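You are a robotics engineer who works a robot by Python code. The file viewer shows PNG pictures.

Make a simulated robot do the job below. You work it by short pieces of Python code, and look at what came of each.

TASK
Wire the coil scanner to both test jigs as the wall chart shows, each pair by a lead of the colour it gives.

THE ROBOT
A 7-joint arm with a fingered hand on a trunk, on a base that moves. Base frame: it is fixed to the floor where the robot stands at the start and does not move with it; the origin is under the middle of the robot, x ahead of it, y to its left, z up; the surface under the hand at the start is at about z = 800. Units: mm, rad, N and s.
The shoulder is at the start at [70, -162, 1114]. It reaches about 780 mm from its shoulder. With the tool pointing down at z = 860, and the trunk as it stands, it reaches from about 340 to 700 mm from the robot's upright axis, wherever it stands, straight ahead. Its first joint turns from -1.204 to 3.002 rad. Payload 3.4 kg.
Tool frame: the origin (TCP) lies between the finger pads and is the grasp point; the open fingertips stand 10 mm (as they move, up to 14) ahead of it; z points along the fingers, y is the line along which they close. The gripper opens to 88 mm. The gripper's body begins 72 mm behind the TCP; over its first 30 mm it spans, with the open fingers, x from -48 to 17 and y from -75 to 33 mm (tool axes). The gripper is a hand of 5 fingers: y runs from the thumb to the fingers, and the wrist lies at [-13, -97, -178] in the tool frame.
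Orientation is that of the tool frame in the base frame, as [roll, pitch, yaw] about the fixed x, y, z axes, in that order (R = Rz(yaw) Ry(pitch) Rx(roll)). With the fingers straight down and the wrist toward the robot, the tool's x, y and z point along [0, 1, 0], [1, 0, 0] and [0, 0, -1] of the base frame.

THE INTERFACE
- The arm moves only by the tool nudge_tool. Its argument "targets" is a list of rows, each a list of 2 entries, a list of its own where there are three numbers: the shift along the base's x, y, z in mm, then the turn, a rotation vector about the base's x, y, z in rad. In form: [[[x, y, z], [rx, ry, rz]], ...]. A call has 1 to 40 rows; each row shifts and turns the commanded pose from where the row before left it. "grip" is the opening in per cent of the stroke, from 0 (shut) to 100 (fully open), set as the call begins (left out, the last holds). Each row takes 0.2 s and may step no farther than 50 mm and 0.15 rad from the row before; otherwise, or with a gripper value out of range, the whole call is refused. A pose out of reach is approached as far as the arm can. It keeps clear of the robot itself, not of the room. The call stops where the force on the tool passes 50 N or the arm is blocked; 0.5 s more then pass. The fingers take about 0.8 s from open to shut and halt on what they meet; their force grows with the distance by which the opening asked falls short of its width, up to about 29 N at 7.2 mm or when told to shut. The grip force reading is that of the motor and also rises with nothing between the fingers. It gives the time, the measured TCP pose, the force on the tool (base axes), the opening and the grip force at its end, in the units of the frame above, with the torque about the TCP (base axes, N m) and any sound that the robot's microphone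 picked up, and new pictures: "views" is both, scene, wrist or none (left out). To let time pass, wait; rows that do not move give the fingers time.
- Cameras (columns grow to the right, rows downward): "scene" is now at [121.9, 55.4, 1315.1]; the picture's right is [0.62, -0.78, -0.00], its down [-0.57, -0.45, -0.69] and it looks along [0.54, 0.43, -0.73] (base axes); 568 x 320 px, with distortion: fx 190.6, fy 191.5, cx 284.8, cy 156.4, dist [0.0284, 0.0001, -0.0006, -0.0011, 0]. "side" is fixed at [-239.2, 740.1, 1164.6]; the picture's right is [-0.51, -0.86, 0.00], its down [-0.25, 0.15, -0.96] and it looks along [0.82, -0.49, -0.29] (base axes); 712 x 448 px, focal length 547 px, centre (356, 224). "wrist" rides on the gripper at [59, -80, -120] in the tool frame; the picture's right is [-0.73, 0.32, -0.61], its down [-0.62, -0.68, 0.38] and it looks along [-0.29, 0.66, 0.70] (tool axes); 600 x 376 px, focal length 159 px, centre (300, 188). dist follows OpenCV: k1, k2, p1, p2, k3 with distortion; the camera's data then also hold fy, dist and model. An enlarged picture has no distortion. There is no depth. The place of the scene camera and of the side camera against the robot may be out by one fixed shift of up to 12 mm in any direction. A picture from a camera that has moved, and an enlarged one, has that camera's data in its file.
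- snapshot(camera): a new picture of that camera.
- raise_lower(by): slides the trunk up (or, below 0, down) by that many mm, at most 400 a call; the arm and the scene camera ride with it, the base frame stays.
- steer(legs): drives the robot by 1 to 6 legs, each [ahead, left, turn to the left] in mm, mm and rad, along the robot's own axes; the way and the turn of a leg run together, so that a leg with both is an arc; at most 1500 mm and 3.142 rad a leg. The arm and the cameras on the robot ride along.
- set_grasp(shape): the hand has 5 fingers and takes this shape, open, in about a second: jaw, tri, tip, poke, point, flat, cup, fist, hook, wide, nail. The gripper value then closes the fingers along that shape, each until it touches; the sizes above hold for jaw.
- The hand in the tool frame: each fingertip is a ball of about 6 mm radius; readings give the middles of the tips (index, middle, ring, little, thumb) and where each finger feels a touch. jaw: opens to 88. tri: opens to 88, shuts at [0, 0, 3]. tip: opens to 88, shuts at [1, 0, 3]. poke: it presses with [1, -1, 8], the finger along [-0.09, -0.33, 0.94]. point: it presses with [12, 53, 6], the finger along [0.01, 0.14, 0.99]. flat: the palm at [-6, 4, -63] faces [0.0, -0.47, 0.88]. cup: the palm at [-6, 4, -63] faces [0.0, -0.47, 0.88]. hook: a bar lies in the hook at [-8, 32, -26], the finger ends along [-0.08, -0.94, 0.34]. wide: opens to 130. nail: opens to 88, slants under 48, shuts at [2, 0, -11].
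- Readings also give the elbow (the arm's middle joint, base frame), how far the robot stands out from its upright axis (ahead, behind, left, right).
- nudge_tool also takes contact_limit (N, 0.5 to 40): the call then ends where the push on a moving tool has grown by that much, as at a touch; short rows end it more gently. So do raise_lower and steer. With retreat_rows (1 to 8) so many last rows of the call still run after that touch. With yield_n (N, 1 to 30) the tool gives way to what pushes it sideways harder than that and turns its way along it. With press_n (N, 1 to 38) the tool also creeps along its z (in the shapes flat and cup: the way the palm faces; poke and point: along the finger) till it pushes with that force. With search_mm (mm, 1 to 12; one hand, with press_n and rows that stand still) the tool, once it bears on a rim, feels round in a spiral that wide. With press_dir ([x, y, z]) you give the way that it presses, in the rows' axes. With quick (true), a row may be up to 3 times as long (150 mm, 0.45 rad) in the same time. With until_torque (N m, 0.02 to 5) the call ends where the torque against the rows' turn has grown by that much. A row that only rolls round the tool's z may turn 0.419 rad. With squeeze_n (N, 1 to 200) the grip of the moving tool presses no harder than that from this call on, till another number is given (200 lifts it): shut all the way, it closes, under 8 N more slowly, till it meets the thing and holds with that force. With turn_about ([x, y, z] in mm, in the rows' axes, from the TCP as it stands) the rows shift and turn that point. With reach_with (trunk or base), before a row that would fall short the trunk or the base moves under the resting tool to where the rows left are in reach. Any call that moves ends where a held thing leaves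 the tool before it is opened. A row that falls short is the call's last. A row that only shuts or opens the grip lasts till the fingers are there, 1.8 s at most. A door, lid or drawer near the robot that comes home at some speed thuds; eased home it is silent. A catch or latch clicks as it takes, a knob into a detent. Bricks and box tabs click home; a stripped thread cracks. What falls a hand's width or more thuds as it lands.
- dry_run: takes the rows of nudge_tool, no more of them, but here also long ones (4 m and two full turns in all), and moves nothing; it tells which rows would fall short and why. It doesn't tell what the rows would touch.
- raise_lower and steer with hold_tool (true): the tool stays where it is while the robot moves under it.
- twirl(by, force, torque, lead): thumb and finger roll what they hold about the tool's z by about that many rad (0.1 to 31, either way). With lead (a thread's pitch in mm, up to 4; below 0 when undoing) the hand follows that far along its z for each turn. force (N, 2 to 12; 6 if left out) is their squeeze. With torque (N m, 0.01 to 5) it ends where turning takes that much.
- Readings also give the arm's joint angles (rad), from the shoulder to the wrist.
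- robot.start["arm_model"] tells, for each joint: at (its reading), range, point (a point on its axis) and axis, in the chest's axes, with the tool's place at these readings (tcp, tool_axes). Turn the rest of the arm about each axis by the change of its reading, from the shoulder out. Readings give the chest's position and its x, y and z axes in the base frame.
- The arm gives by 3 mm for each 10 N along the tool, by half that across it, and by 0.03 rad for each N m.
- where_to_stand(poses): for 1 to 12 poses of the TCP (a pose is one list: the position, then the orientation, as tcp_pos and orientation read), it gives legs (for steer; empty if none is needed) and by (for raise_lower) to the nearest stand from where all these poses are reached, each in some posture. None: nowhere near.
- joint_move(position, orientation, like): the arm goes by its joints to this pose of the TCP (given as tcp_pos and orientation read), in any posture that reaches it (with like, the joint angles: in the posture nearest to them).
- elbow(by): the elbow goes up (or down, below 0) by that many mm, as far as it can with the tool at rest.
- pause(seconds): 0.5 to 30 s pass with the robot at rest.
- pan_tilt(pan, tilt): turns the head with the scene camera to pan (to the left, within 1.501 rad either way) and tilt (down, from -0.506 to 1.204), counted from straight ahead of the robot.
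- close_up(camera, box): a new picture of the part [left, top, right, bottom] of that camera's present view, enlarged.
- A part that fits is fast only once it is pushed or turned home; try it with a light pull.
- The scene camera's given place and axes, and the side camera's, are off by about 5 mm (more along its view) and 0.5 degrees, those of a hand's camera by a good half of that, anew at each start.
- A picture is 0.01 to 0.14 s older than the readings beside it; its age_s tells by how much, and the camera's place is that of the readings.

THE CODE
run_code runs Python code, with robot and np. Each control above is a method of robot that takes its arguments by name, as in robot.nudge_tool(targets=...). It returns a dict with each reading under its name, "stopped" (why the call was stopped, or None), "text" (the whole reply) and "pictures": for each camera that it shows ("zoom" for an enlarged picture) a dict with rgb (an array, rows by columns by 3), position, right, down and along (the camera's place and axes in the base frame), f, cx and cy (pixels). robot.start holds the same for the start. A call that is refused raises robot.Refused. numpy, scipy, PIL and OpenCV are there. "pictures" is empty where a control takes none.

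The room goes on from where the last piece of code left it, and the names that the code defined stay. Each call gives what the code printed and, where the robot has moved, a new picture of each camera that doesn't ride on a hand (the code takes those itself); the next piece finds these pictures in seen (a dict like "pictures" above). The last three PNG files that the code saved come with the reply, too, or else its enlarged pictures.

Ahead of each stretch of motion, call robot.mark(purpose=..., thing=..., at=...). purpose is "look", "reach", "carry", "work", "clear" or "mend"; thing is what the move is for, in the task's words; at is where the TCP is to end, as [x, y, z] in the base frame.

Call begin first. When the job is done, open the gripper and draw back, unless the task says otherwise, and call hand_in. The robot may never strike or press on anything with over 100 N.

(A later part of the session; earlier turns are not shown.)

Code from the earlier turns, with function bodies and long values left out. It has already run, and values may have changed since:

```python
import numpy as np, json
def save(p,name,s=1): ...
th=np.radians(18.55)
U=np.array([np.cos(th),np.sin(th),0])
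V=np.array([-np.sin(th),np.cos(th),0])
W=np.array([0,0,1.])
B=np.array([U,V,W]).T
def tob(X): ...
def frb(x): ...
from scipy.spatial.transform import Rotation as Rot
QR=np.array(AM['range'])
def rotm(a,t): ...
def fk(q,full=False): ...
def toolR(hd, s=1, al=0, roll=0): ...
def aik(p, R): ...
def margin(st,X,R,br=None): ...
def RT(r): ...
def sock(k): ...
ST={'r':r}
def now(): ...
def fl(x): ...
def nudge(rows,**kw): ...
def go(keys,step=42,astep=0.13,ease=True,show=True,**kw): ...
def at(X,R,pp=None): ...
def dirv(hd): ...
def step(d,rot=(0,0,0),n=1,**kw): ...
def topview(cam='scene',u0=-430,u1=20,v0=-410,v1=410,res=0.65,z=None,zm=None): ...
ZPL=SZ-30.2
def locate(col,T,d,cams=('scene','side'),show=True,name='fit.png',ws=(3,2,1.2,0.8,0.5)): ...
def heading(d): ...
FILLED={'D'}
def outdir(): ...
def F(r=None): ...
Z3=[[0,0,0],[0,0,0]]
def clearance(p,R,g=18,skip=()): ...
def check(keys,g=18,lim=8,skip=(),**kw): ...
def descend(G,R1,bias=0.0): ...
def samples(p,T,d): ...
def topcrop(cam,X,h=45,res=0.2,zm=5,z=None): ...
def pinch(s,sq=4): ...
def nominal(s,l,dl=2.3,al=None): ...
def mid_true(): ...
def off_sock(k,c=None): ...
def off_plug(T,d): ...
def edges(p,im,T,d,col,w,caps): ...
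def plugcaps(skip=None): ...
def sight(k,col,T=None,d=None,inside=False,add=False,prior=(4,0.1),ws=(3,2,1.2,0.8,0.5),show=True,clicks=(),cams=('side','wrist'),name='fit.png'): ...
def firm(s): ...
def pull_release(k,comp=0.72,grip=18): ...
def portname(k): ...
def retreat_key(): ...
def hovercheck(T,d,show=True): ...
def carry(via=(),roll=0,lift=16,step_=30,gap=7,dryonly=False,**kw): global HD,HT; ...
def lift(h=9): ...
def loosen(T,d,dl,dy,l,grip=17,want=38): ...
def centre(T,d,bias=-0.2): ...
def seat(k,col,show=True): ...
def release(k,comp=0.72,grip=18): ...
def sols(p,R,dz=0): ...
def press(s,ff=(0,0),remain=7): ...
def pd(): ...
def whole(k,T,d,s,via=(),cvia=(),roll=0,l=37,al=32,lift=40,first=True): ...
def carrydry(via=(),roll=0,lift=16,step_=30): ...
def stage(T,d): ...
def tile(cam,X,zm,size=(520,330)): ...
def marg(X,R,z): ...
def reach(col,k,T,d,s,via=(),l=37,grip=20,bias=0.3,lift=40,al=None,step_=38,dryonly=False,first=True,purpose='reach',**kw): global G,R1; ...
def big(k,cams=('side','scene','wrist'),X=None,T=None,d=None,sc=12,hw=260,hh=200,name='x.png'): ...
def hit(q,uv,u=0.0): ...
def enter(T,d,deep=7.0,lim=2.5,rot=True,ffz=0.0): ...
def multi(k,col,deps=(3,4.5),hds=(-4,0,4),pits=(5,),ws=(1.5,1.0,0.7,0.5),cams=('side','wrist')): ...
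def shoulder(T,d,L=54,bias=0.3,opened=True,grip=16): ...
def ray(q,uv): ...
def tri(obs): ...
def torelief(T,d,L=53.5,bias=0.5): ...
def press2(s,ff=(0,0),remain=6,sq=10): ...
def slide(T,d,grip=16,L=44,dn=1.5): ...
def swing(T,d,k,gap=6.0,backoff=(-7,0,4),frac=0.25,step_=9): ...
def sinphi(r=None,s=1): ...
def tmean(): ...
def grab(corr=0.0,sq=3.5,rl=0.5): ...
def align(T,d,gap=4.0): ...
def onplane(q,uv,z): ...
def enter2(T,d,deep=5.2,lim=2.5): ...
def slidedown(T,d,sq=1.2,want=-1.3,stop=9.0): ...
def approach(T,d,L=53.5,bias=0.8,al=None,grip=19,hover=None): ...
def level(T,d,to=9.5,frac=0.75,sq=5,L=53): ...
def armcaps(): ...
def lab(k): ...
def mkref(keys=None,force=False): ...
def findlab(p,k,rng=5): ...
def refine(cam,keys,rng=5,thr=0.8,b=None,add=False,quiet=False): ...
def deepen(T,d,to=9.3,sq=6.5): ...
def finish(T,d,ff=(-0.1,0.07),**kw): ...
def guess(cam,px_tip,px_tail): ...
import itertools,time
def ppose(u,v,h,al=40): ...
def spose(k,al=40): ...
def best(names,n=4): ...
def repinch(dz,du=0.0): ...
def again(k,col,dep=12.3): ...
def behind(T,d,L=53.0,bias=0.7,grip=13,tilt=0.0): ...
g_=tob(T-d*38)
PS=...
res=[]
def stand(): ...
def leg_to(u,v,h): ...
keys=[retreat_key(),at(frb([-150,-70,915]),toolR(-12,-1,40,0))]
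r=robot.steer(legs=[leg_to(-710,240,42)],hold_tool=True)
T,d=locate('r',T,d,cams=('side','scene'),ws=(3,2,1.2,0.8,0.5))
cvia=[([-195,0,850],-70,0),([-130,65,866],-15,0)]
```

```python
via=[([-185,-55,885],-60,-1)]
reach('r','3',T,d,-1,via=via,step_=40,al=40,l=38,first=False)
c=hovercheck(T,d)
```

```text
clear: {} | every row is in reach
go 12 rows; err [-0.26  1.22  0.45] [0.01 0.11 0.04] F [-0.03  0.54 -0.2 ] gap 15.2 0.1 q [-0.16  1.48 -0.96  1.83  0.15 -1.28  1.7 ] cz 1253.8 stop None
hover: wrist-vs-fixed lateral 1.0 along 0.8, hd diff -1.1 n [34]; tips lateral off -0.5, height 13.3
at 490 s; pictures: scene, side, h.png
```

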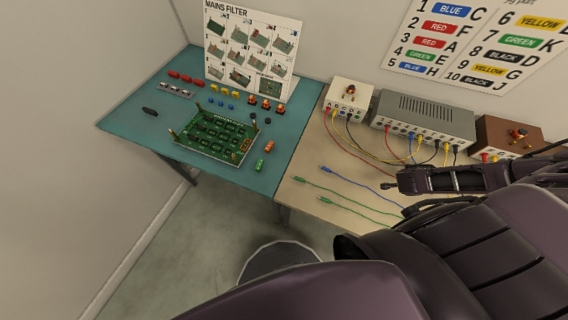

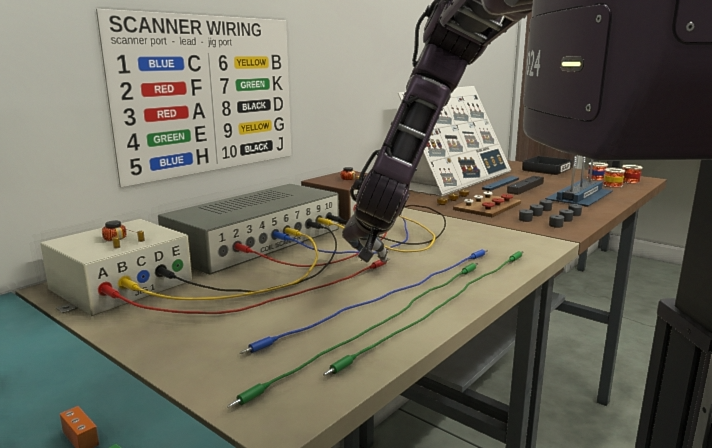

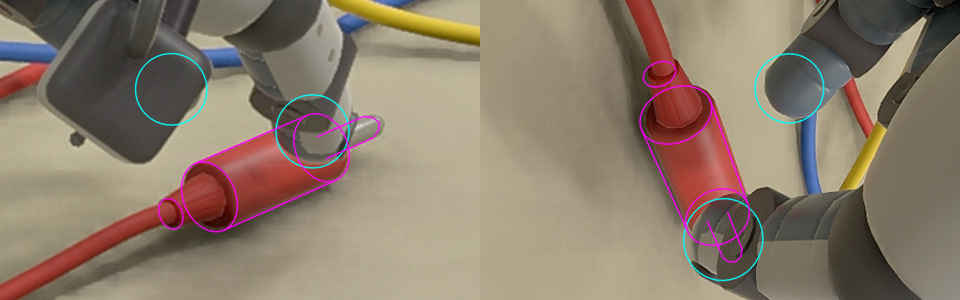

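```python
print(now())
print(c)
print(cvia)
print(FILLED)
r=robot.snapshot(camera='wrist')
from PIL import Image
Image.fromarray(r['pictures']['wrist']['rgb']).resize((1200,752),Image.LANCZOS).save('w.png')
r=robot.snapshot(camera='side')
Image.fromarray(r['pictures']['side']['rgb']).resize((1424,896),Image.LANCZOS).save('s.png')
```

```text
{'stopped': None, 'text': "time: 489.6\ntcp_pos: [519.8, 245.2, 822.3]\norientation: [-3.139, 0.698, 1.882]\nwrist_force: [-0.2, 0.5, -0.2]\nft_torque: [-0.02, 0.0, -0.03]\nfinger_gap: 15.2\ngripper_force: 0.1\nshape: tip\nfingertips: [[-0.9, 15.1, 4.2], [-7.4, -2.9, -39.0], [-20.2, -5.6, -47.2], [-31.4, -6.6, -50.9], [-0.2, -16.1, 3.1]]\njoint angles: [-0.159, 1.477, -0.965, 1.831, 0.152, -1.276, 1.698]\nelbow: [391.4, 192.8, 1199.3]\njoints allow a turn about the tool's z of: [0.175, -1.047]\ntrunk travel left (down, up): [-739.0, 201.0]\nrobot x, y, heading: [-53.7, 341.8, 1.07]\nstands out: [261.0, 261.0, 261.0, 579.0]\nchest position: [-53.4, 345.6, 1253.8]\nchest axes: [[0.4809, 0.8768, 0.0003], [-0.8768, 0.4809, 0.0025], [0.0021, -0.0015, 1.0]]\nhead pan, tilt: [-0.353, 1.051]", 'time': 489.6, 'tcp_pos': [519.8, 245.2, 822.3], 'orientation': [-3.139, 0.698, 1.882], 'wrist_force': [-0.2, 0.5, -0.2], 'ft_torque': [-0.02, 0.0, -0.03], 'finger_gap': 15.2, 'gripper_force': 0.1, 'shape': 'tip', 'fingertips': [[-0.9, 15.1, 4.2], [-7.4, -2.9, -39.0], [-20.2, -5.6, -47.2], [-31.4, -6.6, -50.9], [-0.2, -16.1, 3.1]], 'joint angles': [-0.159, 1.477, -0.965, 1.831, 0.152, -1.276, 1.698], 'elbow': [391.4, 192.8, 1199.3], "joints allow a turn about the tool's z of": [0.175, -1.047], 'trunk travel left (down, up)': [-739.0, 201.0], 'robot x, y, heading': [-53.7, 341.8, 1.07], 'stands out': [261.0, 261.0, 261.0, 579.0], 'chest position': [-53.4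, 345.6, 1253.8], 'chest axes': [[0.4809, 0.8768, 0.0003], [-0.8768, 0.4809, 0.0025], [0.0021, -0.0015, 1.0]], 'head pan, tilt': [-0.353, 1.051], 'pictures': {}}
0.5010989651759565
[([-195, 0, 850], -70, 0), ([-130, 65, 866], -15, 0)]
{'H', 'B', '5', '9', 'A', 'F', '6', 'J', '10', '8', 'G', '2', 'D'}
at 490 s; pictures: w.png, s.png
```

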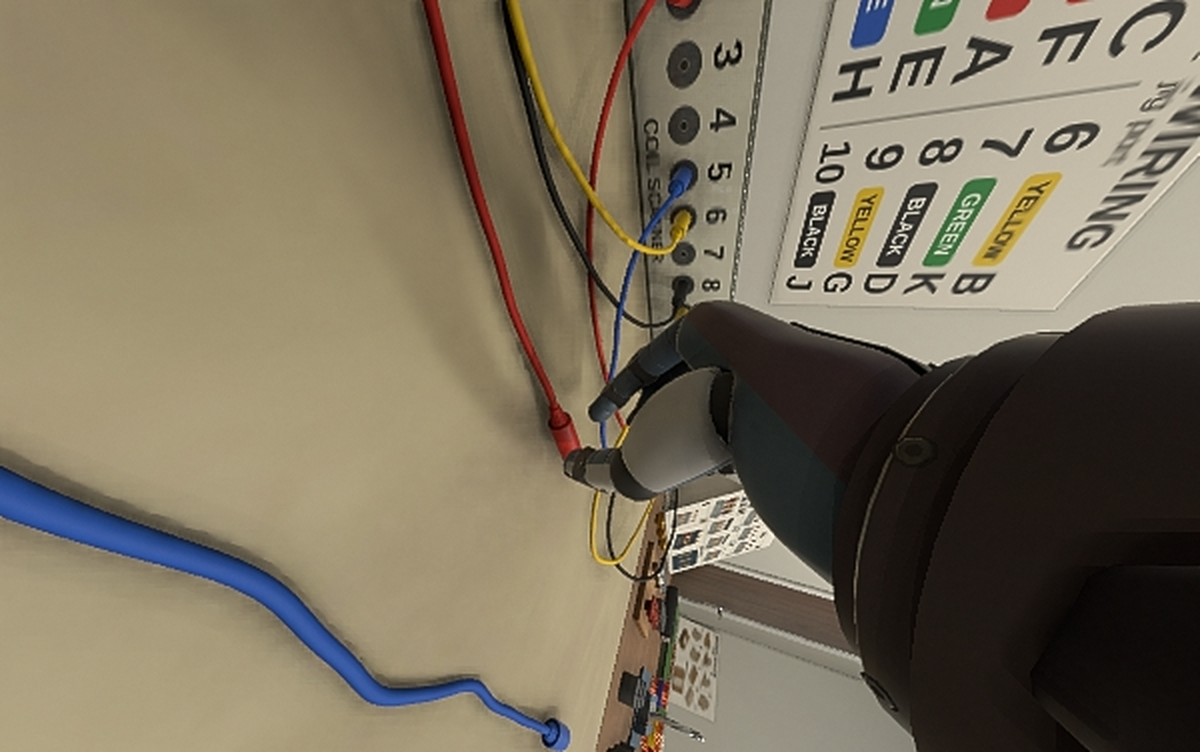

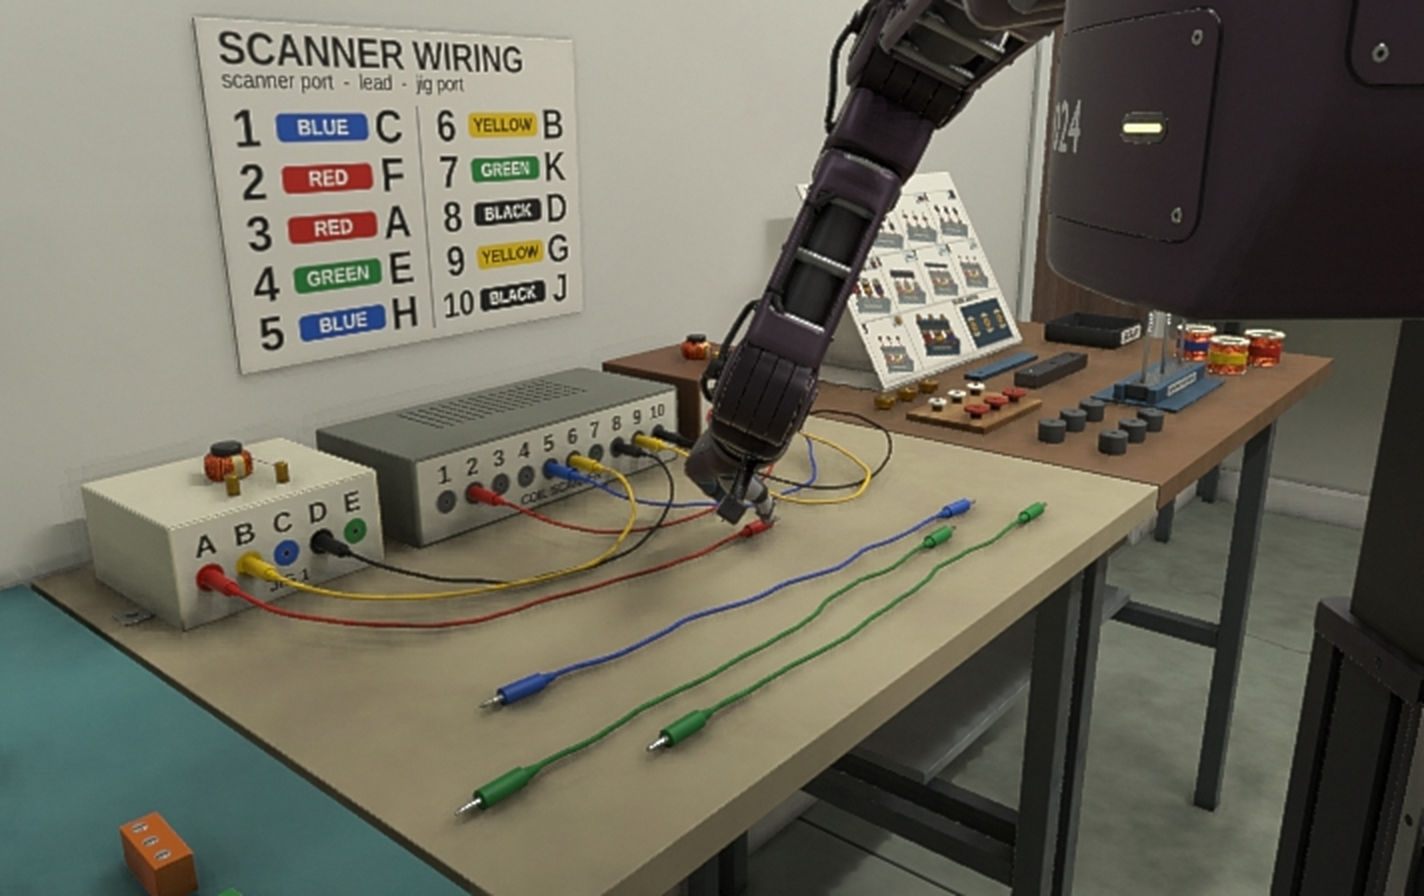

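```python
ok=grab(c,sq=4)
print('grab',ok)
if ok and carrydry(via=cvia,step_=26):
    T,d=carry(via=cvia,lift=13,step_=26)
    if T is not None:
        T,d,ok=enter2(T,d,deep=7.5,lim=3.5)
        print('enter',ok,tob(T))
```

```text
touch down: heights [0.5, 1.2] F [-0.85 -0.03  0.4 ] None stop
pinch dist 19.9 gap 5.5 gf 3.7 below [1.2, -0.4] F [0.66 0.09 0.4 ] [-0.2 10.3  4.1] [ 0.2 -9.6  2.8]
grab True
carry+push: 20 every row is in reach
clear: {} | every row is in reach
go 16 rows; err [1.35 1.03 0.97] [ 0.16  0.01 -0.1 ] F [ 0.38 -0.44  0.1 ] gap 5.5 3.9 q [ 0.43  1.42 -1.41  1.12 -2.47 -0.51  3.02] cz 1254.1 stop None
held: gap 5.5 [0.1, 0.2]
wrist marks 4(0.2 -0.2) E(0.7 -0.8) '4(0.3 -0.1) '5(0.2 -0.0) corr [ 0.29 -0.07  0.18] res 0.2
sight 3: depth -6.06 dv -0.70 dz 3.01 hd -2.9 pitch 2.6 n [26, 22] res 0.06 sd [0.29 0.32 0.22] corr [ 0.25 -0.08  0.2 ] | tips to plug axis (out,y,l) (1.35, 0.31, 37.0)
enter: depth by arm 6.0 F [-3.04 -0.24 -0.1 ] 4.1 [-1.1, 1.2] 19.2 stopped in row 5: the force on the tool  t 498.9
wrist marks 4(-0.1 0.6) E(-0.6 0.6) '4(-0.1 0.5) '5(-0.0 0.6) corr [-0.3  -0.02 -0.47] res 0.2
sight 3: depth 4.99 dv 0.03 dz 0.34 hd 1.0 pitch 5.2 n [30, 24] res 0.09 sd [0.19 0.16 0.15] corr [-0.22 -0.   -0.44] | tips to plug axis (out,y,l) (1.24, 0.66, 36.6)
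enter True [  4.99  75.03 837.09]
at 499 s; pictures: scene, side, fit.png
```

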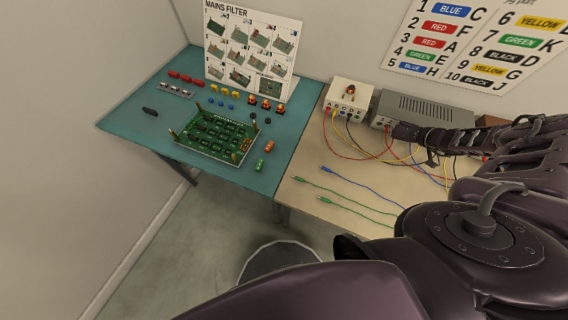

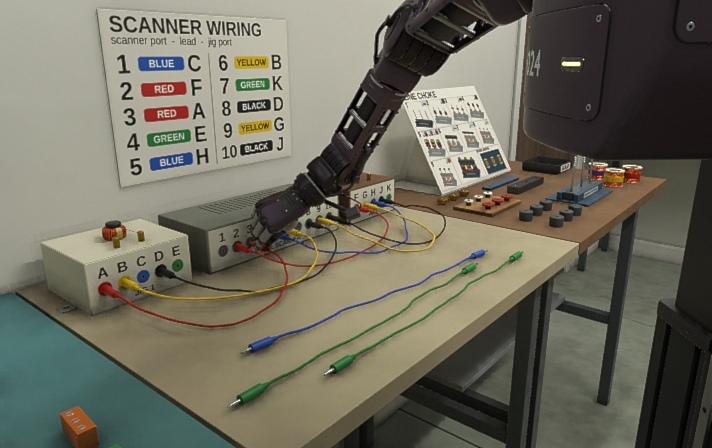

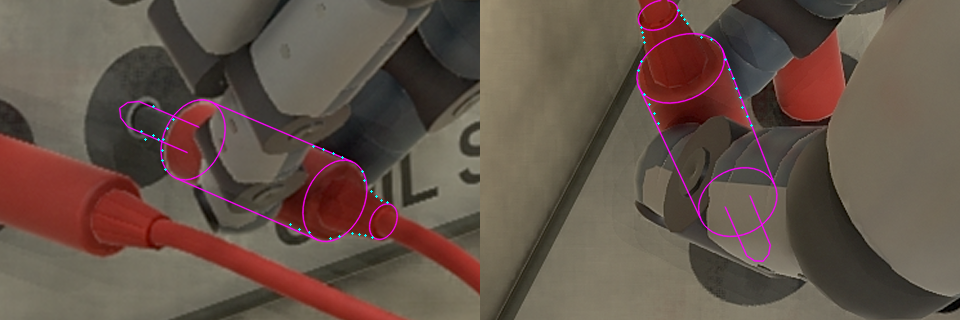

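```python
T,d,ok=deepen(T,d)
print(ok,tob(T))
```

```text
deepen: F [-8.31  0.71  0.7 ] dist 17.5 6.4 [0.0, 0.9]
wrist marks 4(0.1 -0.5) E(-0.1 -0.8) '4(0.1 -0.6) '5(0.2 -0.5) corr [-0.1  -0.15  0.61] res 0.1
sight 3: depth 5.75 dv 0.13 dz 0.39 hd 2.7 pitch 4.9 n [29, 21] res 0.08 sd [0.19 0.16 0.16] corr [-0.08 -0.15  0.63] | tips to plug axis (out,y,l) (1.35, 1.29, 35.0)
False [  5.75  75.13 837.14]
at 500 s; pictures: scene, side, fit.png
```

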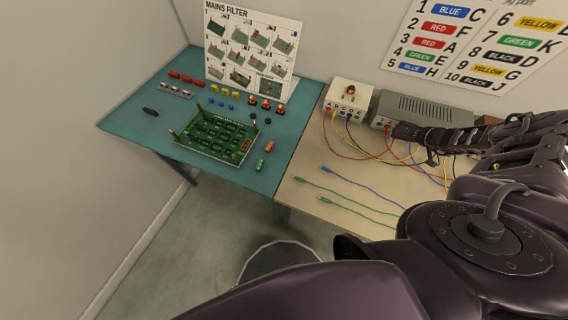

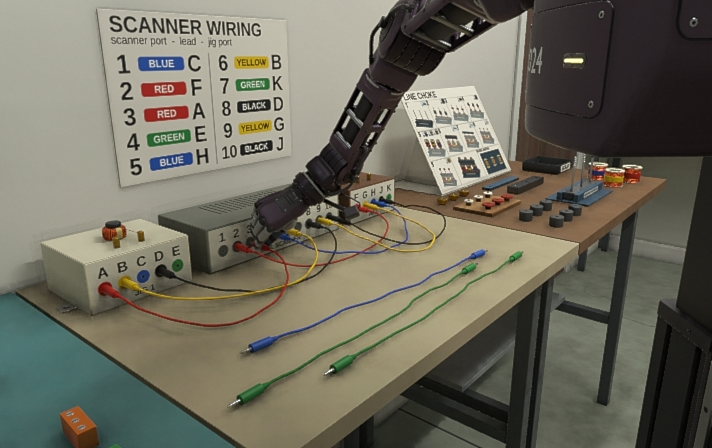

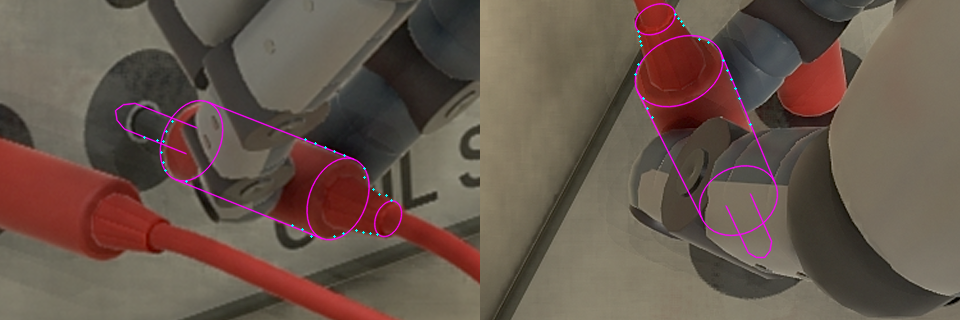

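```python
import inspect
print(F(),pd(),d, U,V)
```

```text
[-8.31  0.71  0.7 ] 17.5 [0.93 0.37 0.08] [0.95 0.32 0.  ] [-0.32  0.95  0.  ]
at 500 s; pictures: none, as the robot has not moved
```

```python
def slideback(T,d,L=53.5,bias=0.5,grip=13):
    k=ST['k'];f0=max(0,-F()[0]);c_=mid_true();n=W-d*(W@d);n/=np.linalg.norm(n)
    o=(T-d*L-n*bias)-c_
    bk=U*(o@U);lat=o-bk
    robot.mark(purpose='work',thing=ST['thing'],at=fl(np.array(now()['tcp_pos'])+o+U*12+W*4))
    r=nudge([[fl(-U*f0*0.45),[0,0,0]]]+[[fl(lat*a_*0.8+bk*b_),[0,0,0]] for a_,b_ in zip((0.1,0.4,0.5),(0.25,0.45,0.3))],grip=grip)
    print('moved',o@B,F())
    return sight(k,ST['col'],T,d,prior=(1.5,0.06),inside=True,ws=(2.5,1.5,1.0,0.7,0.5))
T,d=slideback(T,d)
```

```text
moved [-18.3    0.41  -3.36] [ 0.76 -0.57 -0.4 ]
wrist marks 4(-1.0 -0.0) '4(-0.9 -0.1) '5(-0.8 -0.1) corr [-0.57  0.74  0.2 ] res 0.4
sight 3: depth 5.67 dv 0.02 dz 0.33 hd 1.5 pitch 3.7 n [25, 10] res 0.08 sd [0.22 0.18 0.14] corr [-0.7   0.7   0.19] | tips to plug axis (out,y,l) (-1.12, -1.32, 53.2)
at 501 s; pictures: scene, side, fit.png
```

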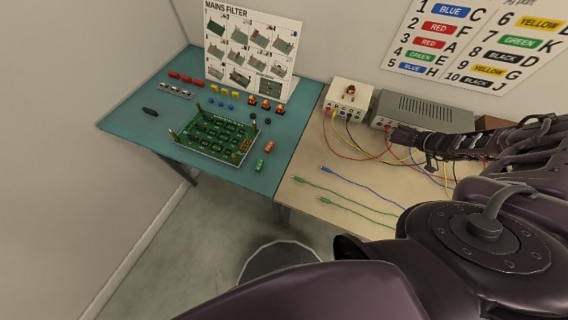

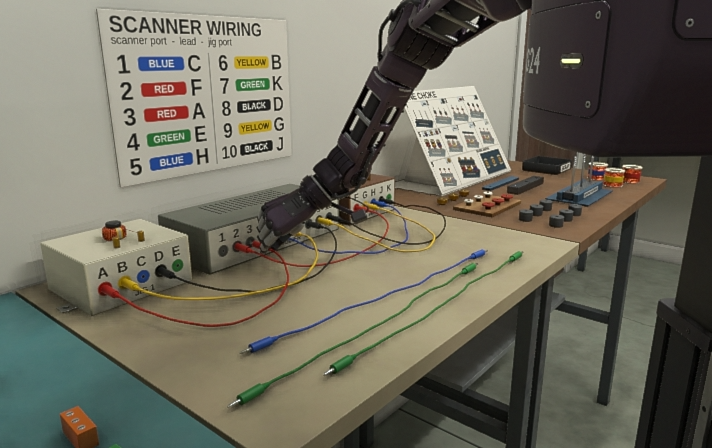

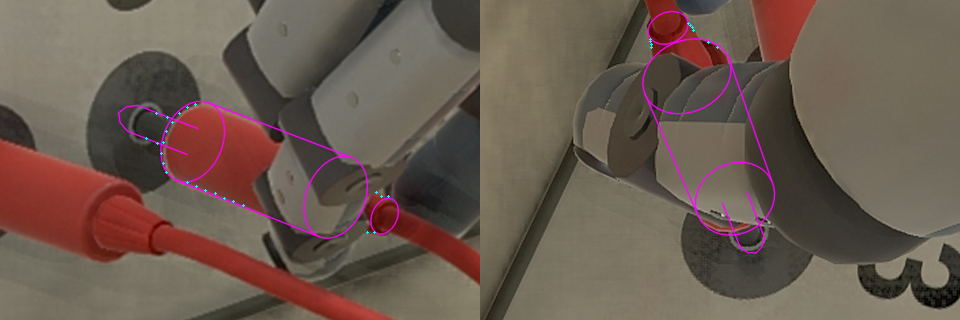

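```python
k='3'
dl_,dy,l=off_plug(T,d);a,b,_,yv=off_sock(k);print(dl_,dy,l,a,b)
o=outdir()*(dl_+0.5)*0.6+yv*dy*0.6
r=nudge([[fl(o),[0,0,0]]])
r=nudge([Z3],grip=0,squeeze_n=4);t=sinphi(s=-1);print('relief pinch: dist',pd(),t,F(),r['gripper_force'])
ok=pd()>11.5 and None not in t and -1.8<np.mean(t)<1.1
print(ok)
if ok:
    ok=level(T,d);print(ok)
```

```text
-1.12 -1.32 53.2 -4.209957419721392 0.02862445979687166
relief pinch: dist 15.0 [-0.4, 0.4] [-1.13  0.7   0.  ] 4.1
True
level+push [1.17 1.33 3.25] dist 14.2 [-0.4, -0.0] [-3.07  0.3  -0.3 ] 5.1
True
at 504 s; pictures: scene, side
```

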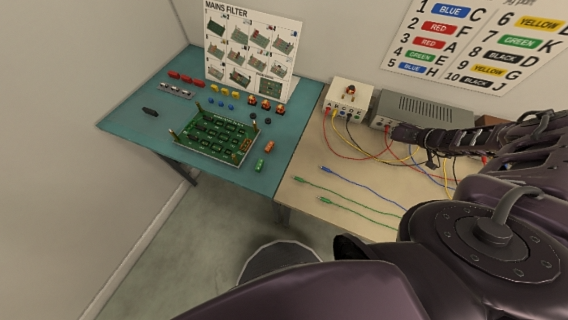

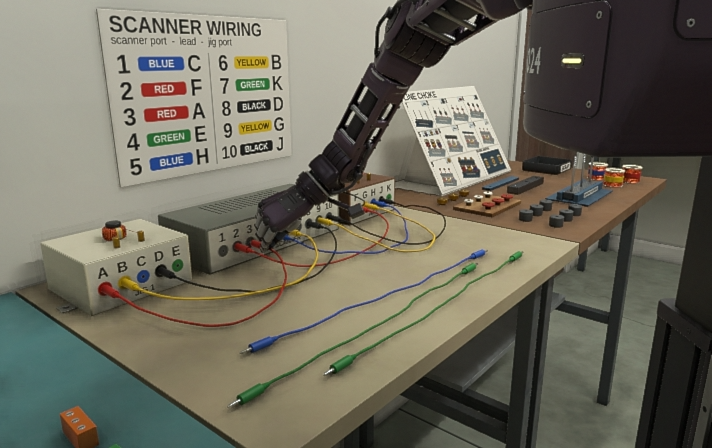

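```python
ok=press2(-1,ff=(-0.1,0.07),remain=6.5,sq=10)
dep,n,im=seat('3','r');print('snap',ok,'seat',round(dep,1),n);save(im,'s.png')
```

```text
push [-10.47  -0.35   0.3 ] [] u -39.5 [0.4, 0.3] dist 14.0 10.0
 push [-9.65 -1.68  1.3 ] ['heard: snap'] u -35.7 [0.2, 1.1] dist 14.0 10.5
 home [-12.93  -0.15   1.4 ] u -35.7 14.0
snap True seat 15.7 [11]
at 506 s; pictures: scene, side, s.png
```

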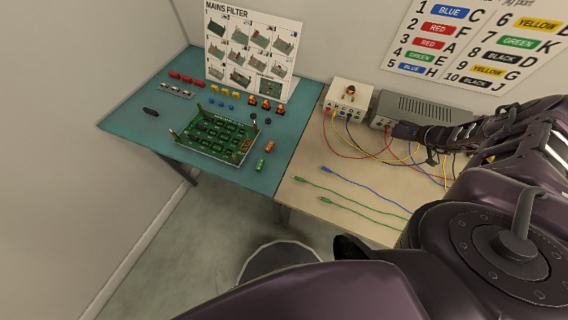

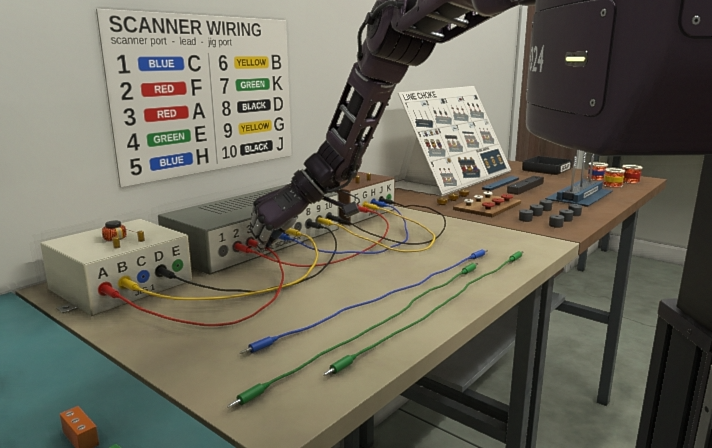

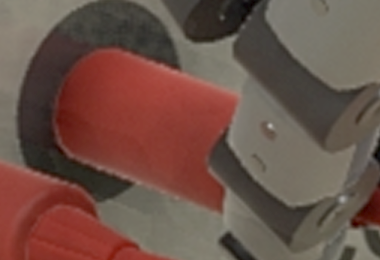

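```python
release('3',comp=0.75,grip=11)
T,d=locate('b',frb([-254,303,0]),dirv(83),cams=('side','scene'),ws=(4,3,2,1.2,0.8,0.5))
print(tob(T),heading(d))
im=topview('side',u0=-400,res=0.7,zm=2);save(im,'t.png')
```

```text
open 8.9 [0.98 0.41 0.4 ]
fit tip [-254.79  303.88  806.55] hd 84.0 pitch 0.0 n [61, 62] med res 0.09 sd [0.06 0.09 0.  ]
[-254.79  303.88  806.55] 83.98545093497465
at 508 s; pictures: scene, side, fit.png, t.png
```

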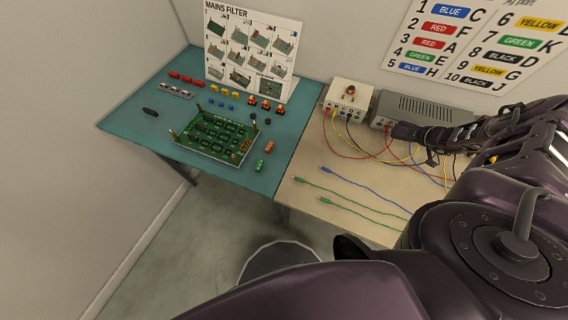

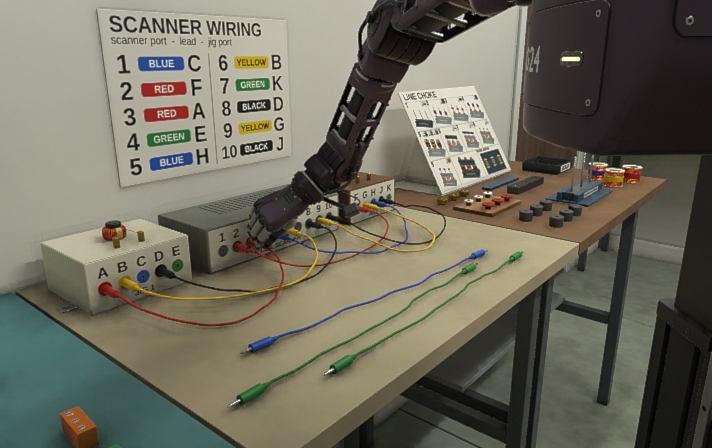

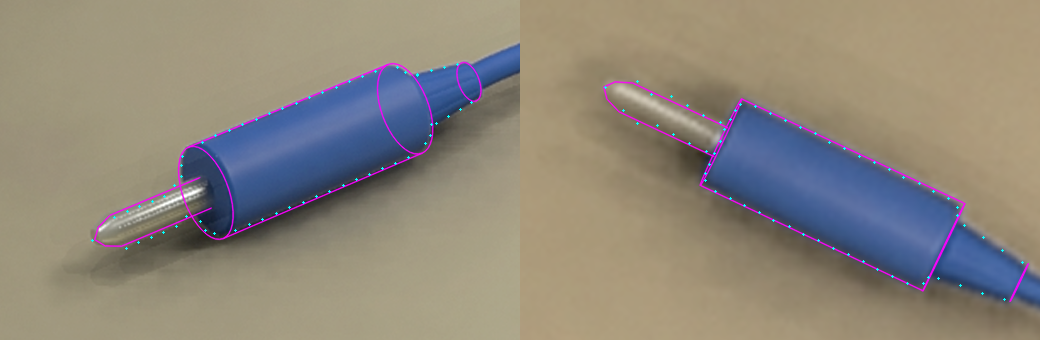

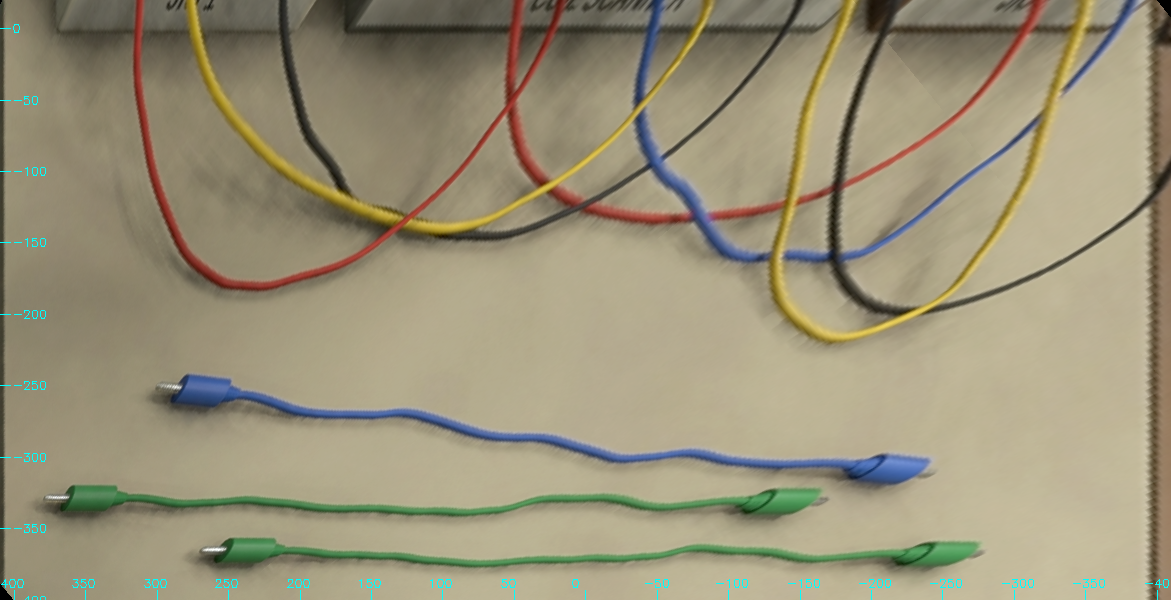

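```python
via=[([-140,150,890],30,-1)]
cvia=[([-200,280,848],55,0),([-115,285,862],10,0)]
r=whole('C',T,d,-1,via=via,cvia=cvia,al=40,l=38.5)
if r['text'].startswith('every'):
    reach('b','C',T,d,-1,via=via,step_=45,al=40,l=38.5,first=True)
    c=hovercheck(T,d);print(c)
```

```text
whole: 9 rows; would fall short: row 2, 3, 4, 5, 6, 7, 8, 9 (row 2: joint 3, 7 at its end (1 is at the shoulder); short by 68.0 mm and 0.262 rad; another posture of the arm reaches the last pose; with reach_with the robot looks for a place from which the rows are in reach)
at 508 s; pictures: scene, side
```

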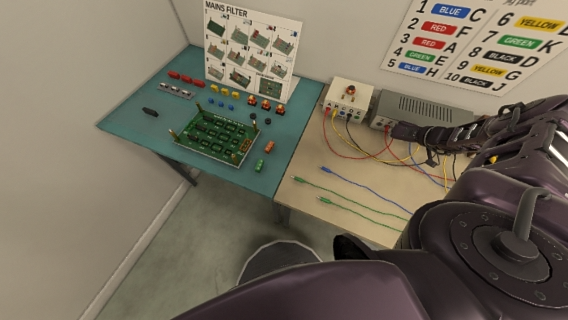

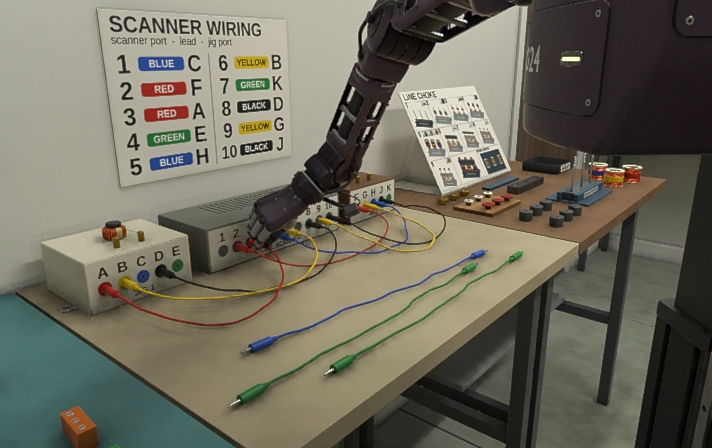

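```python
print(QR, now()['joint angles'])
st=(*stand(),now()['chest position'][2]);print(st)
for nm,P in (('pick',ppose(-258,265,84)),('C',spose('C')),('1',spose('1')),('3',spose('3')),('pickR',ppose(-280,-30,-108)),('E',spose('E')),('4',spose('4')),('g1L',ppose(-332,343,90))):
    for br in (1,-1):
        m,q=margin(st,*P,br=br);print(nm,br,round(m,2),q)
```

```text
[[-1.15  2.97]
 [-0.4   2.57]
 [-2.57  2.57]
 [ 0.03  2.51]
 [-2.86  2.86]
 [-1.41  1.41]
 [-3.    3.  ]] [1.218, 1.281, -2.543, 0.972, -2.101, -0.744, 2.986]
(np.float64(-710.4170893039174), np.float64(235.23006199427527), np.float64(42.53563123448586), 1255.4)
pick 1 0.49 [ 1.03  1.16 -2.03  1.34 -0.28  0.92 -0.19]
pick -1 0.12 [ 0.09  1.02 -0.52  1.34  2.05 -1.26 -2.88]
C 1 0.92 [ 0.49  1.07 -0.93  1.24 -1.81  0.18  2.08]
C -1 0.94 [ 0.88  1.13 -1.57  1.24 -0.98 -0.04  1.52]
1 1 0.83 [ 0.66  1.34 -1.53  1.13  0.62  0.37 -0.07]
1 -1 0.8 [-0.12  1.01 -0.03  1.13  1.97 -0.53 -2.06]
3 1 0.68 [ 0.73  1.36 -1.77  0.98  0.72  0.59 -0.07]
3 -1 0.68 [-0.18  1.    0.14  0.98  2.08 -0.69 -2.28]
pickR 1 0.1 [ 0.61 -0.3   1.85  1.93  2.73  0.58  2.07]
pickR -1 0.29 [ 0.96 -0.11  2.27  1.93  0.13 -0.51 -1.98]
E 1 0.94 [ 0.8   1.23 -1.56  1.24  0.83  0.13 -0.29]
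E -1 0.93 [ 0.25  1.13 -0.68  1.24  1.9  -0.22 -1.69]
4 1 0.57 [ 0.81  1.34 -1.98  0.87  0.82  0.72 -0.07]
4 -1 0.57 [-0.19  1.03  0.11  0.87  2.24 -0.75 -2.42]
g1L 1 0.68 [ 0.88  1.08 -1.76  1.58 -0.65  0.73  0.16]
g1L -1 0.33 [ 0.24  0.98 -0.8   1.58  1.95 -1.05 -2.67]
at 508 s; pictures: none, as the robot has not moved
```

```python
def wq(k,T,d,via,cvia,l=38.5,al=40,first=True,lift=40,s=-1):
    G=T-d*l;G[2]=ZPL;R1=toolR(heading(d),s,al,0);HT,HD=nominal(s,l+0.3,al=al);HT[1]=-0.3;Ri=toolR(0,s,al,0)
    keys=([retreat_key()] if first else [])+[at(frb(x),toolR(h,ss,al,0)) if not isinstance(h,np.ndarray) else at(frb(x),h) for x,h,ss in via]+[at(G+W*lift,R1),at(G+W*1,R1),at(G+W*18,R1)]
    keys+=[at(frb(x),toolR(h,s,al,ro)) for x,h,ro in cvia]+[at(sock(k)-U*7,Ri,HT),at(sock(k)+U*28,Ri,HT)]
    rows=[];R_,p_=RT(now())
    for p,R in keys:
        rows.append([fl(p-p_),fl(Rot.from_matrix(R@R_.T).as_rotvec())]);p_,R_=p,R
    r=robot.dry_run(targets=rows);return r
r=wq('C',T,d,via,cvia);print(r.keys());print(r['text'])
import itertools
for (u_,v_,z_),h in itertools.product([(-140,150,890),(-110,220,900),(-100,260,900),(-200,110,890),(-150,260,890)],(-20,-5,10)):
    r=wq('C',T,d,[([u_,v_,z_],h,-1)],cvia);print(u_,v_,z_,h,r['text'][:150].replace('\n',' '))
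```

```text
dict_keys(['stopped', 'text', 'would fall short', 'fingertips at the last pose, as now bent (base frame)', 'pictures'])
would fall short: row 2, 3, 4, 5, 6, 7, 8, 9 (row 2: joint 3, 7 at its end (1 is at the shoulder); short by 68.0 mm and 0.262 rad; another posture of the arm reaches the last pose; with reach_with the robot looks for a place from which the rows are in reach)
fingertips at the last pose, as now bent (base frame): [[589.0, 623.0, 837.0], [572.0, 603.0, 876.0], [579.0, 602.0, 890.0], [583.0, 602.0, 900.0], [595.0, 602.0, 839.0]]
-140 150 890 -20 would fall short: row 3, 4, 5, 6 (row 3: joint 3, 5 at its end (1 is at the shoulder); short by 62.0 mm and 0.681 rad; another posture of the arm reac
-140 150 890 -5 would fall short: row 3, 4, 5, 6 (row 3: joint 3, 5 at its end (1 is at the shoulder); short by 81.0 mm and 0.75 rad; another posture of the arm reach
-140 150 890 10 would fall short: row 3, 4, 5, 6, 7, 8, 9 (row 3: joint 5 at its end (1 is at the shoulder); short by 112.0 mm and 0.855 rad; another posture of the a
-110 220 900 -20 would fall short: row 3, 4, 5, 6 (row 3: joint 3, 5 at its end (1 is at the shoulder); short by 55.0 mm and 0.628 rad; another posture of the arm reac
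-110 220 900 -5 would fall short: row 3, 4, 5, 6 (row 3: joint 3, 5 at its end (1 is at the shoulder); short by 69.0 mm and 0.646 rad; another posture of the arm reac
-110 220 900 10 would fall short: row 3, 4, 5, 6 (row 3: joint 3, 5 at its end (1 is at the shoulder); short by 89.0 mm and 0.716 rad; another posture of the arm reac
-100 260 900 -20 would fall short: row 3, 4, 5, 6 (row 3: joint 3, 5 at its end (1 is at the shoulder); short by 51.0 mm and 0.559 rad; another posture of the arm reac
-100 260 900 -5 would fall short: row 3, 4, 5, 6 (row 3: joint 3, 5 at its end (1 is at the shoulder); short by 60.0 mm and 0.559 rad; another posture of the arm reac
-100 260 900 10 would fall short: row 3, 4, 5, 6 (row 3: joint 3, 5 at its end (1 is at the shoulder); short by 80.0 mm and 0.628 rad; another posture of the arm reac
-200 110 890 -20 would fall short: row 3, 4, 5, 6, 7, 8, 9 (row 3: joint 1 at its end (1 is at the shoulder); short by 58.0 mm and 0.611 rad; another posture of the ar
-200 110 890 -5 would fall short: row 3, 4, 5, 6, 7, 8, 9 (row 3: joint 1 at its end (1 is at the shoulder); short by 62.0 mm and 0.559 rad; another posture of the ar
-200 110 890 10 would fall short: row 3, 4, 5, 6, 7, 8, 9 (row 3: joint 5 at its end (1 is at the shoulder); short by 91.0 mm and 0.698 rad; another posture of the ar
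-150 260 890 -20 would fall short: row 3, 4, 5, 6 (row 3: joint 3, 5 at its end (1 is at the shoulder); short by 34.0 mm and 0.541 rad; another posture of the arm reac
-150 260 890 -5 would fall short: row 3, 4, 5, 6 (row 3: joint 3, 5 at its end (1 is at the shoulder); short by 41.0 mm and 0.559 rad; another posture of the arm reac
-150 260 890 10 would fall short: row 3, 4, 5, 6 (row 3: joint 3, 5 at its end (1 is at the shoulder); short by 51.0 mm and 0.576 rad; another posture of the arm reac
at 508 s; pictures: scene, side
```

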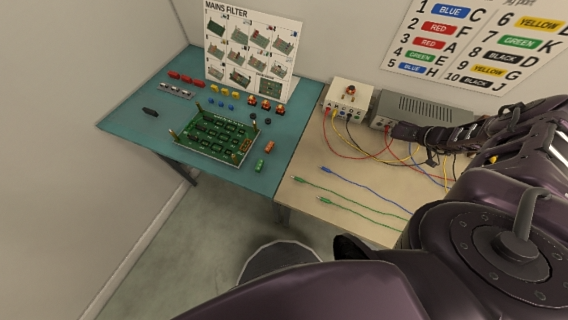

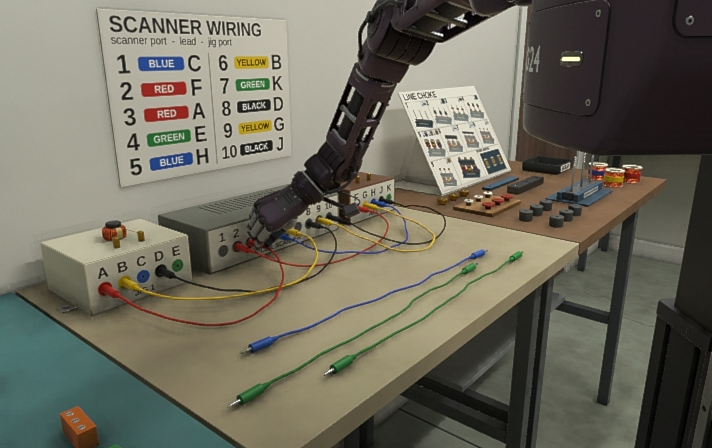

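```python
def fkw(q):
    r=now();c_=np.array(r['chest position']);Rc=np.array(r['chest axes']).T;p,R=fk(q);return c_+Rc@p,Rc@R
def allq(X,R):
    r=now();c_=np.array(r['chest position']);Rc=np.array(r['chest axes']).T
    Q,E=aik(Rc.T@(X-c_),Rc.T@R)
    m=np.minimum(Q-QR[:,0],QR[:,1]-Q).min(1);m=np.minimum(m,(E[:,2]+c_[2]-930)/200);m=np.minimum(m,(np.hypot(E[:,0]-30,E[:,1])-200)/200)
    return Q,m
qn=np.array(now()['joint angles']);p,R=fkw(qn);print(p-RT(now())[1])
G_=T-d*38.5;G_[2]=ZPL;R1_=toolR(heading(d),-1,40,0)
Xh,Rh=at(G_+W*60,R1_)
Q,m=allq(Xh,Rh);ok_=(m>0.3)&(Q[:,5]>0);print(ok_.sum());print(Q[ok_][::3])
X0,R0_=at(frb([-100,110,900]),toolR(0,-1,40,0));Q0,m0=allq(X0,R0_);ok0=(m0>0)&(Q0[:,5]<0)&(Q0[:,4]<0);print(Q0[ok0][::2])
qe=Q[ok_][m[ok_].argmax()];qs=Q0[ok0][m0[ok0].argmax()] if ok0.any() else qn
print(qs,qe)
for t in np.linspace(0,1,11):
    p,R=fkw(qs+(qe-qs)*t);z=R[:,2]@B;x=R[:,0]@B
    print('%.1f'%t,tob(p),'z',z,'x',x,min(v[0] for v in clearance(p,R,15).values()))
```

```text
[-934.97 -194.25  288.01]
6
[[ 1.37  1.3  -2.26  1.56 -0.35  0.9  -0.06]
 [ 0.7   1.34 -1.41  1.56 -0.64  0.99  0.16]]
[[ 1.71  0.71  2.46  1.66 -1.06 -1.39  2.58]
 [ 1.81  0.8   2.52  1.66 -1.15 -1.27  2.52]
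 [ 2.62  1.36  2.49  1.66 -1.67 -0.53  2.37]
 [-1.13  2.14 -0.53  1.66 -1.32 -1.01  2.42]
 [-1.01  2.04 -0.51  1.66 -1.41 -0.87  2.38]
 [-0.87  1.93 -0.51  1.66 -1.5  -0.74  2.36]
 [-0.67  1.83 -0.57  1.66 -1.61 -0.6   2.36]
 [-0.31  1.74 -0.79  1.66 -1.74 -0.46  2.38]
 [ 0.48  1.68 -1.45  1.66 -1.93 -0.33  2.48]
 [ 1.41  1.72 -2.24  1.66 -2.3  -0.21  2.74]]
[-0.52  1.78 -0.65  1.66 -1.67 -0.53  2.37] [ 1.18  1.33 -2.01  1.56 -0.45  0.92  0.02]
0.0 [-1055.91   257.49  1146.95] z [ 0.64 -0.   -0.77] x [-0.77 -0.   -0.64] 99.0
0.1 [-1055.75   279.3   1084.  ] z [ 0.66 -0.13 -0.74] x [-0.75 -0.09 -0.65] 99.0
0.2 [-1063.56   265.44  1065.29] z [ 0.64 -0.22 -0.74] x [-0.77 -0.19 -0.61] 99.0
0.3 [-1077.89   218.66  1088.11] z [ 0.61 -0.25 -0.76] x [-0.79 -0.29 -0.54] 99.0
0.4 [-1087.82   138.93  1143.03] z [ 0.57 -0.23 -0.79] x [-0.79 -0.41 -0.45] 99.0
0.5 [-1078.45    25.75  1213.4 ] z [ 0.52 -0.16 -0.84] x [-0.76 -0.54 -0.37] 99.0
0.6 [-1036.43  -117.36  1277.27] z [ 0.46 -0.05 -0.88] x [-0.68 -0.66 -0.32] 99.0
0.7 [-954.16 -279.23 1311.91] z [ 0.39  0.11 -0.91] x [-0.56 -0.76 -0.33] 99.0
0.8 [-831.9  -440.79 1299.64] z [ 0.3   0.28 -0.91] x [-0.4  -0.83 -0.39] 99.0
0.9 [-677.9  -578.51 1232.49] z [ 0.19  0.47 -0.86] x [-0.24 -0.83 -0.5 ] 99.0
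1.0 [-506.41 -670.01 1114.09] z [ 0.07  0.64 -0.77] x [-0.08 -0.76 -0.64] 99.0
at 508 s; pictures: none, as the robot has not moved
```

```python
_M=robot.start['arm_model'];_AP=np.array(_M['point']);_AX=np.array(_M['axis']);_q0=np.array(_M['at']);_T0=np.array(_M['tcp']);_R0=np.array(_M['tool_axes']).T
def fk2(q):
    R=np.eye(3);t=np.zeros(3)
    for i in range(7):
        Ri=rotm(_AX[i]/np.linalg.norm(_AX[i]),q[i]-_q0[i]);t=t+R@(_AP[i]-Ri@_AP[i]);R=R@Ri
    return R@_T0+t,R@_R0
_r=now();_c=np.array(_r['chest position']);_Rc=np.array(_r['chest axes']).T
def fkw(q):
    p,R=fk2(q);return _c+_Rc@p,_Rc@R
p,R=fkw(qn);print(p-RT(now())[1])
qs=np.array([1.41,1.72,-2.24,1.66,-2.3,-0.21,2.74])
for t in np.linspace(0,1,11):
    p,R=fkw(qs+(qe-qs)*t);z=R[:,2]@B;x=R[:,0]@B
    print('%.1f'%t,tob(p),'z',z,'x',x,min(v[0] for v in clearance(p,R,15).values()))
```

```text
[-1.47 -0.78 -0.52]
0.0 [-101.44  109.93  903.93] z [ 0.65  0.   -0.76] x [-0.76 -0.   -0.65] 78.3
0.1 [-92.65 103.28 893.16] z [ 0.67 -0.09 -0.73] x [-0.74 -0.12 -0.66] 63.9
0.2 [-91.8   99.68 880.81] z [ 0.68 -0.15 -0.72] x [-0.73 -0.26 -0.63] 54.2
0.3 [-98.24 100.58 867.8 ] z [ 0.66 -0.18 -0.73] x [-0.72 -0.4  -0.56] 54.7
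0.4 [-111.12  107.01  855.22] z [ 0.64 -0.17 -0.75] x [-0.7  -0.54 -0.47] 56.7
0.5 [-129.5   119.54  844.36] z [ 0.6  -0.12 -0.8 ] x [-0.64 -0.67 -0.38] 45.9
0.6 [-152.31  138.33  836.67] z [ 0.53 -0.02 -0.85] x [-0.55 -0.77 -0.32] 40.2
0.7 [-178.33  163.1   833.75] z [ 0.44  0.1  -0.89] x [-0.43 -0.85 -0.31] 40.8
0.8 [-206.04  193.09  837.25] z [ 0.33  0.27 -0.91] x [-0.29 -0.88 -0.37] 48.3
0.9 [-233.54  227.    848.61] z [ 0.2   0.45 -0.87] x [-0.17 -0.86 -0.48] 63.0
1.0 [-258.57  262.98  868.78] z [ 0.07  0.64 -0.77] x [-0.08 -0.76 -0.64] 84.3
at 508 s; pictures: none, as the robot has not moved
```

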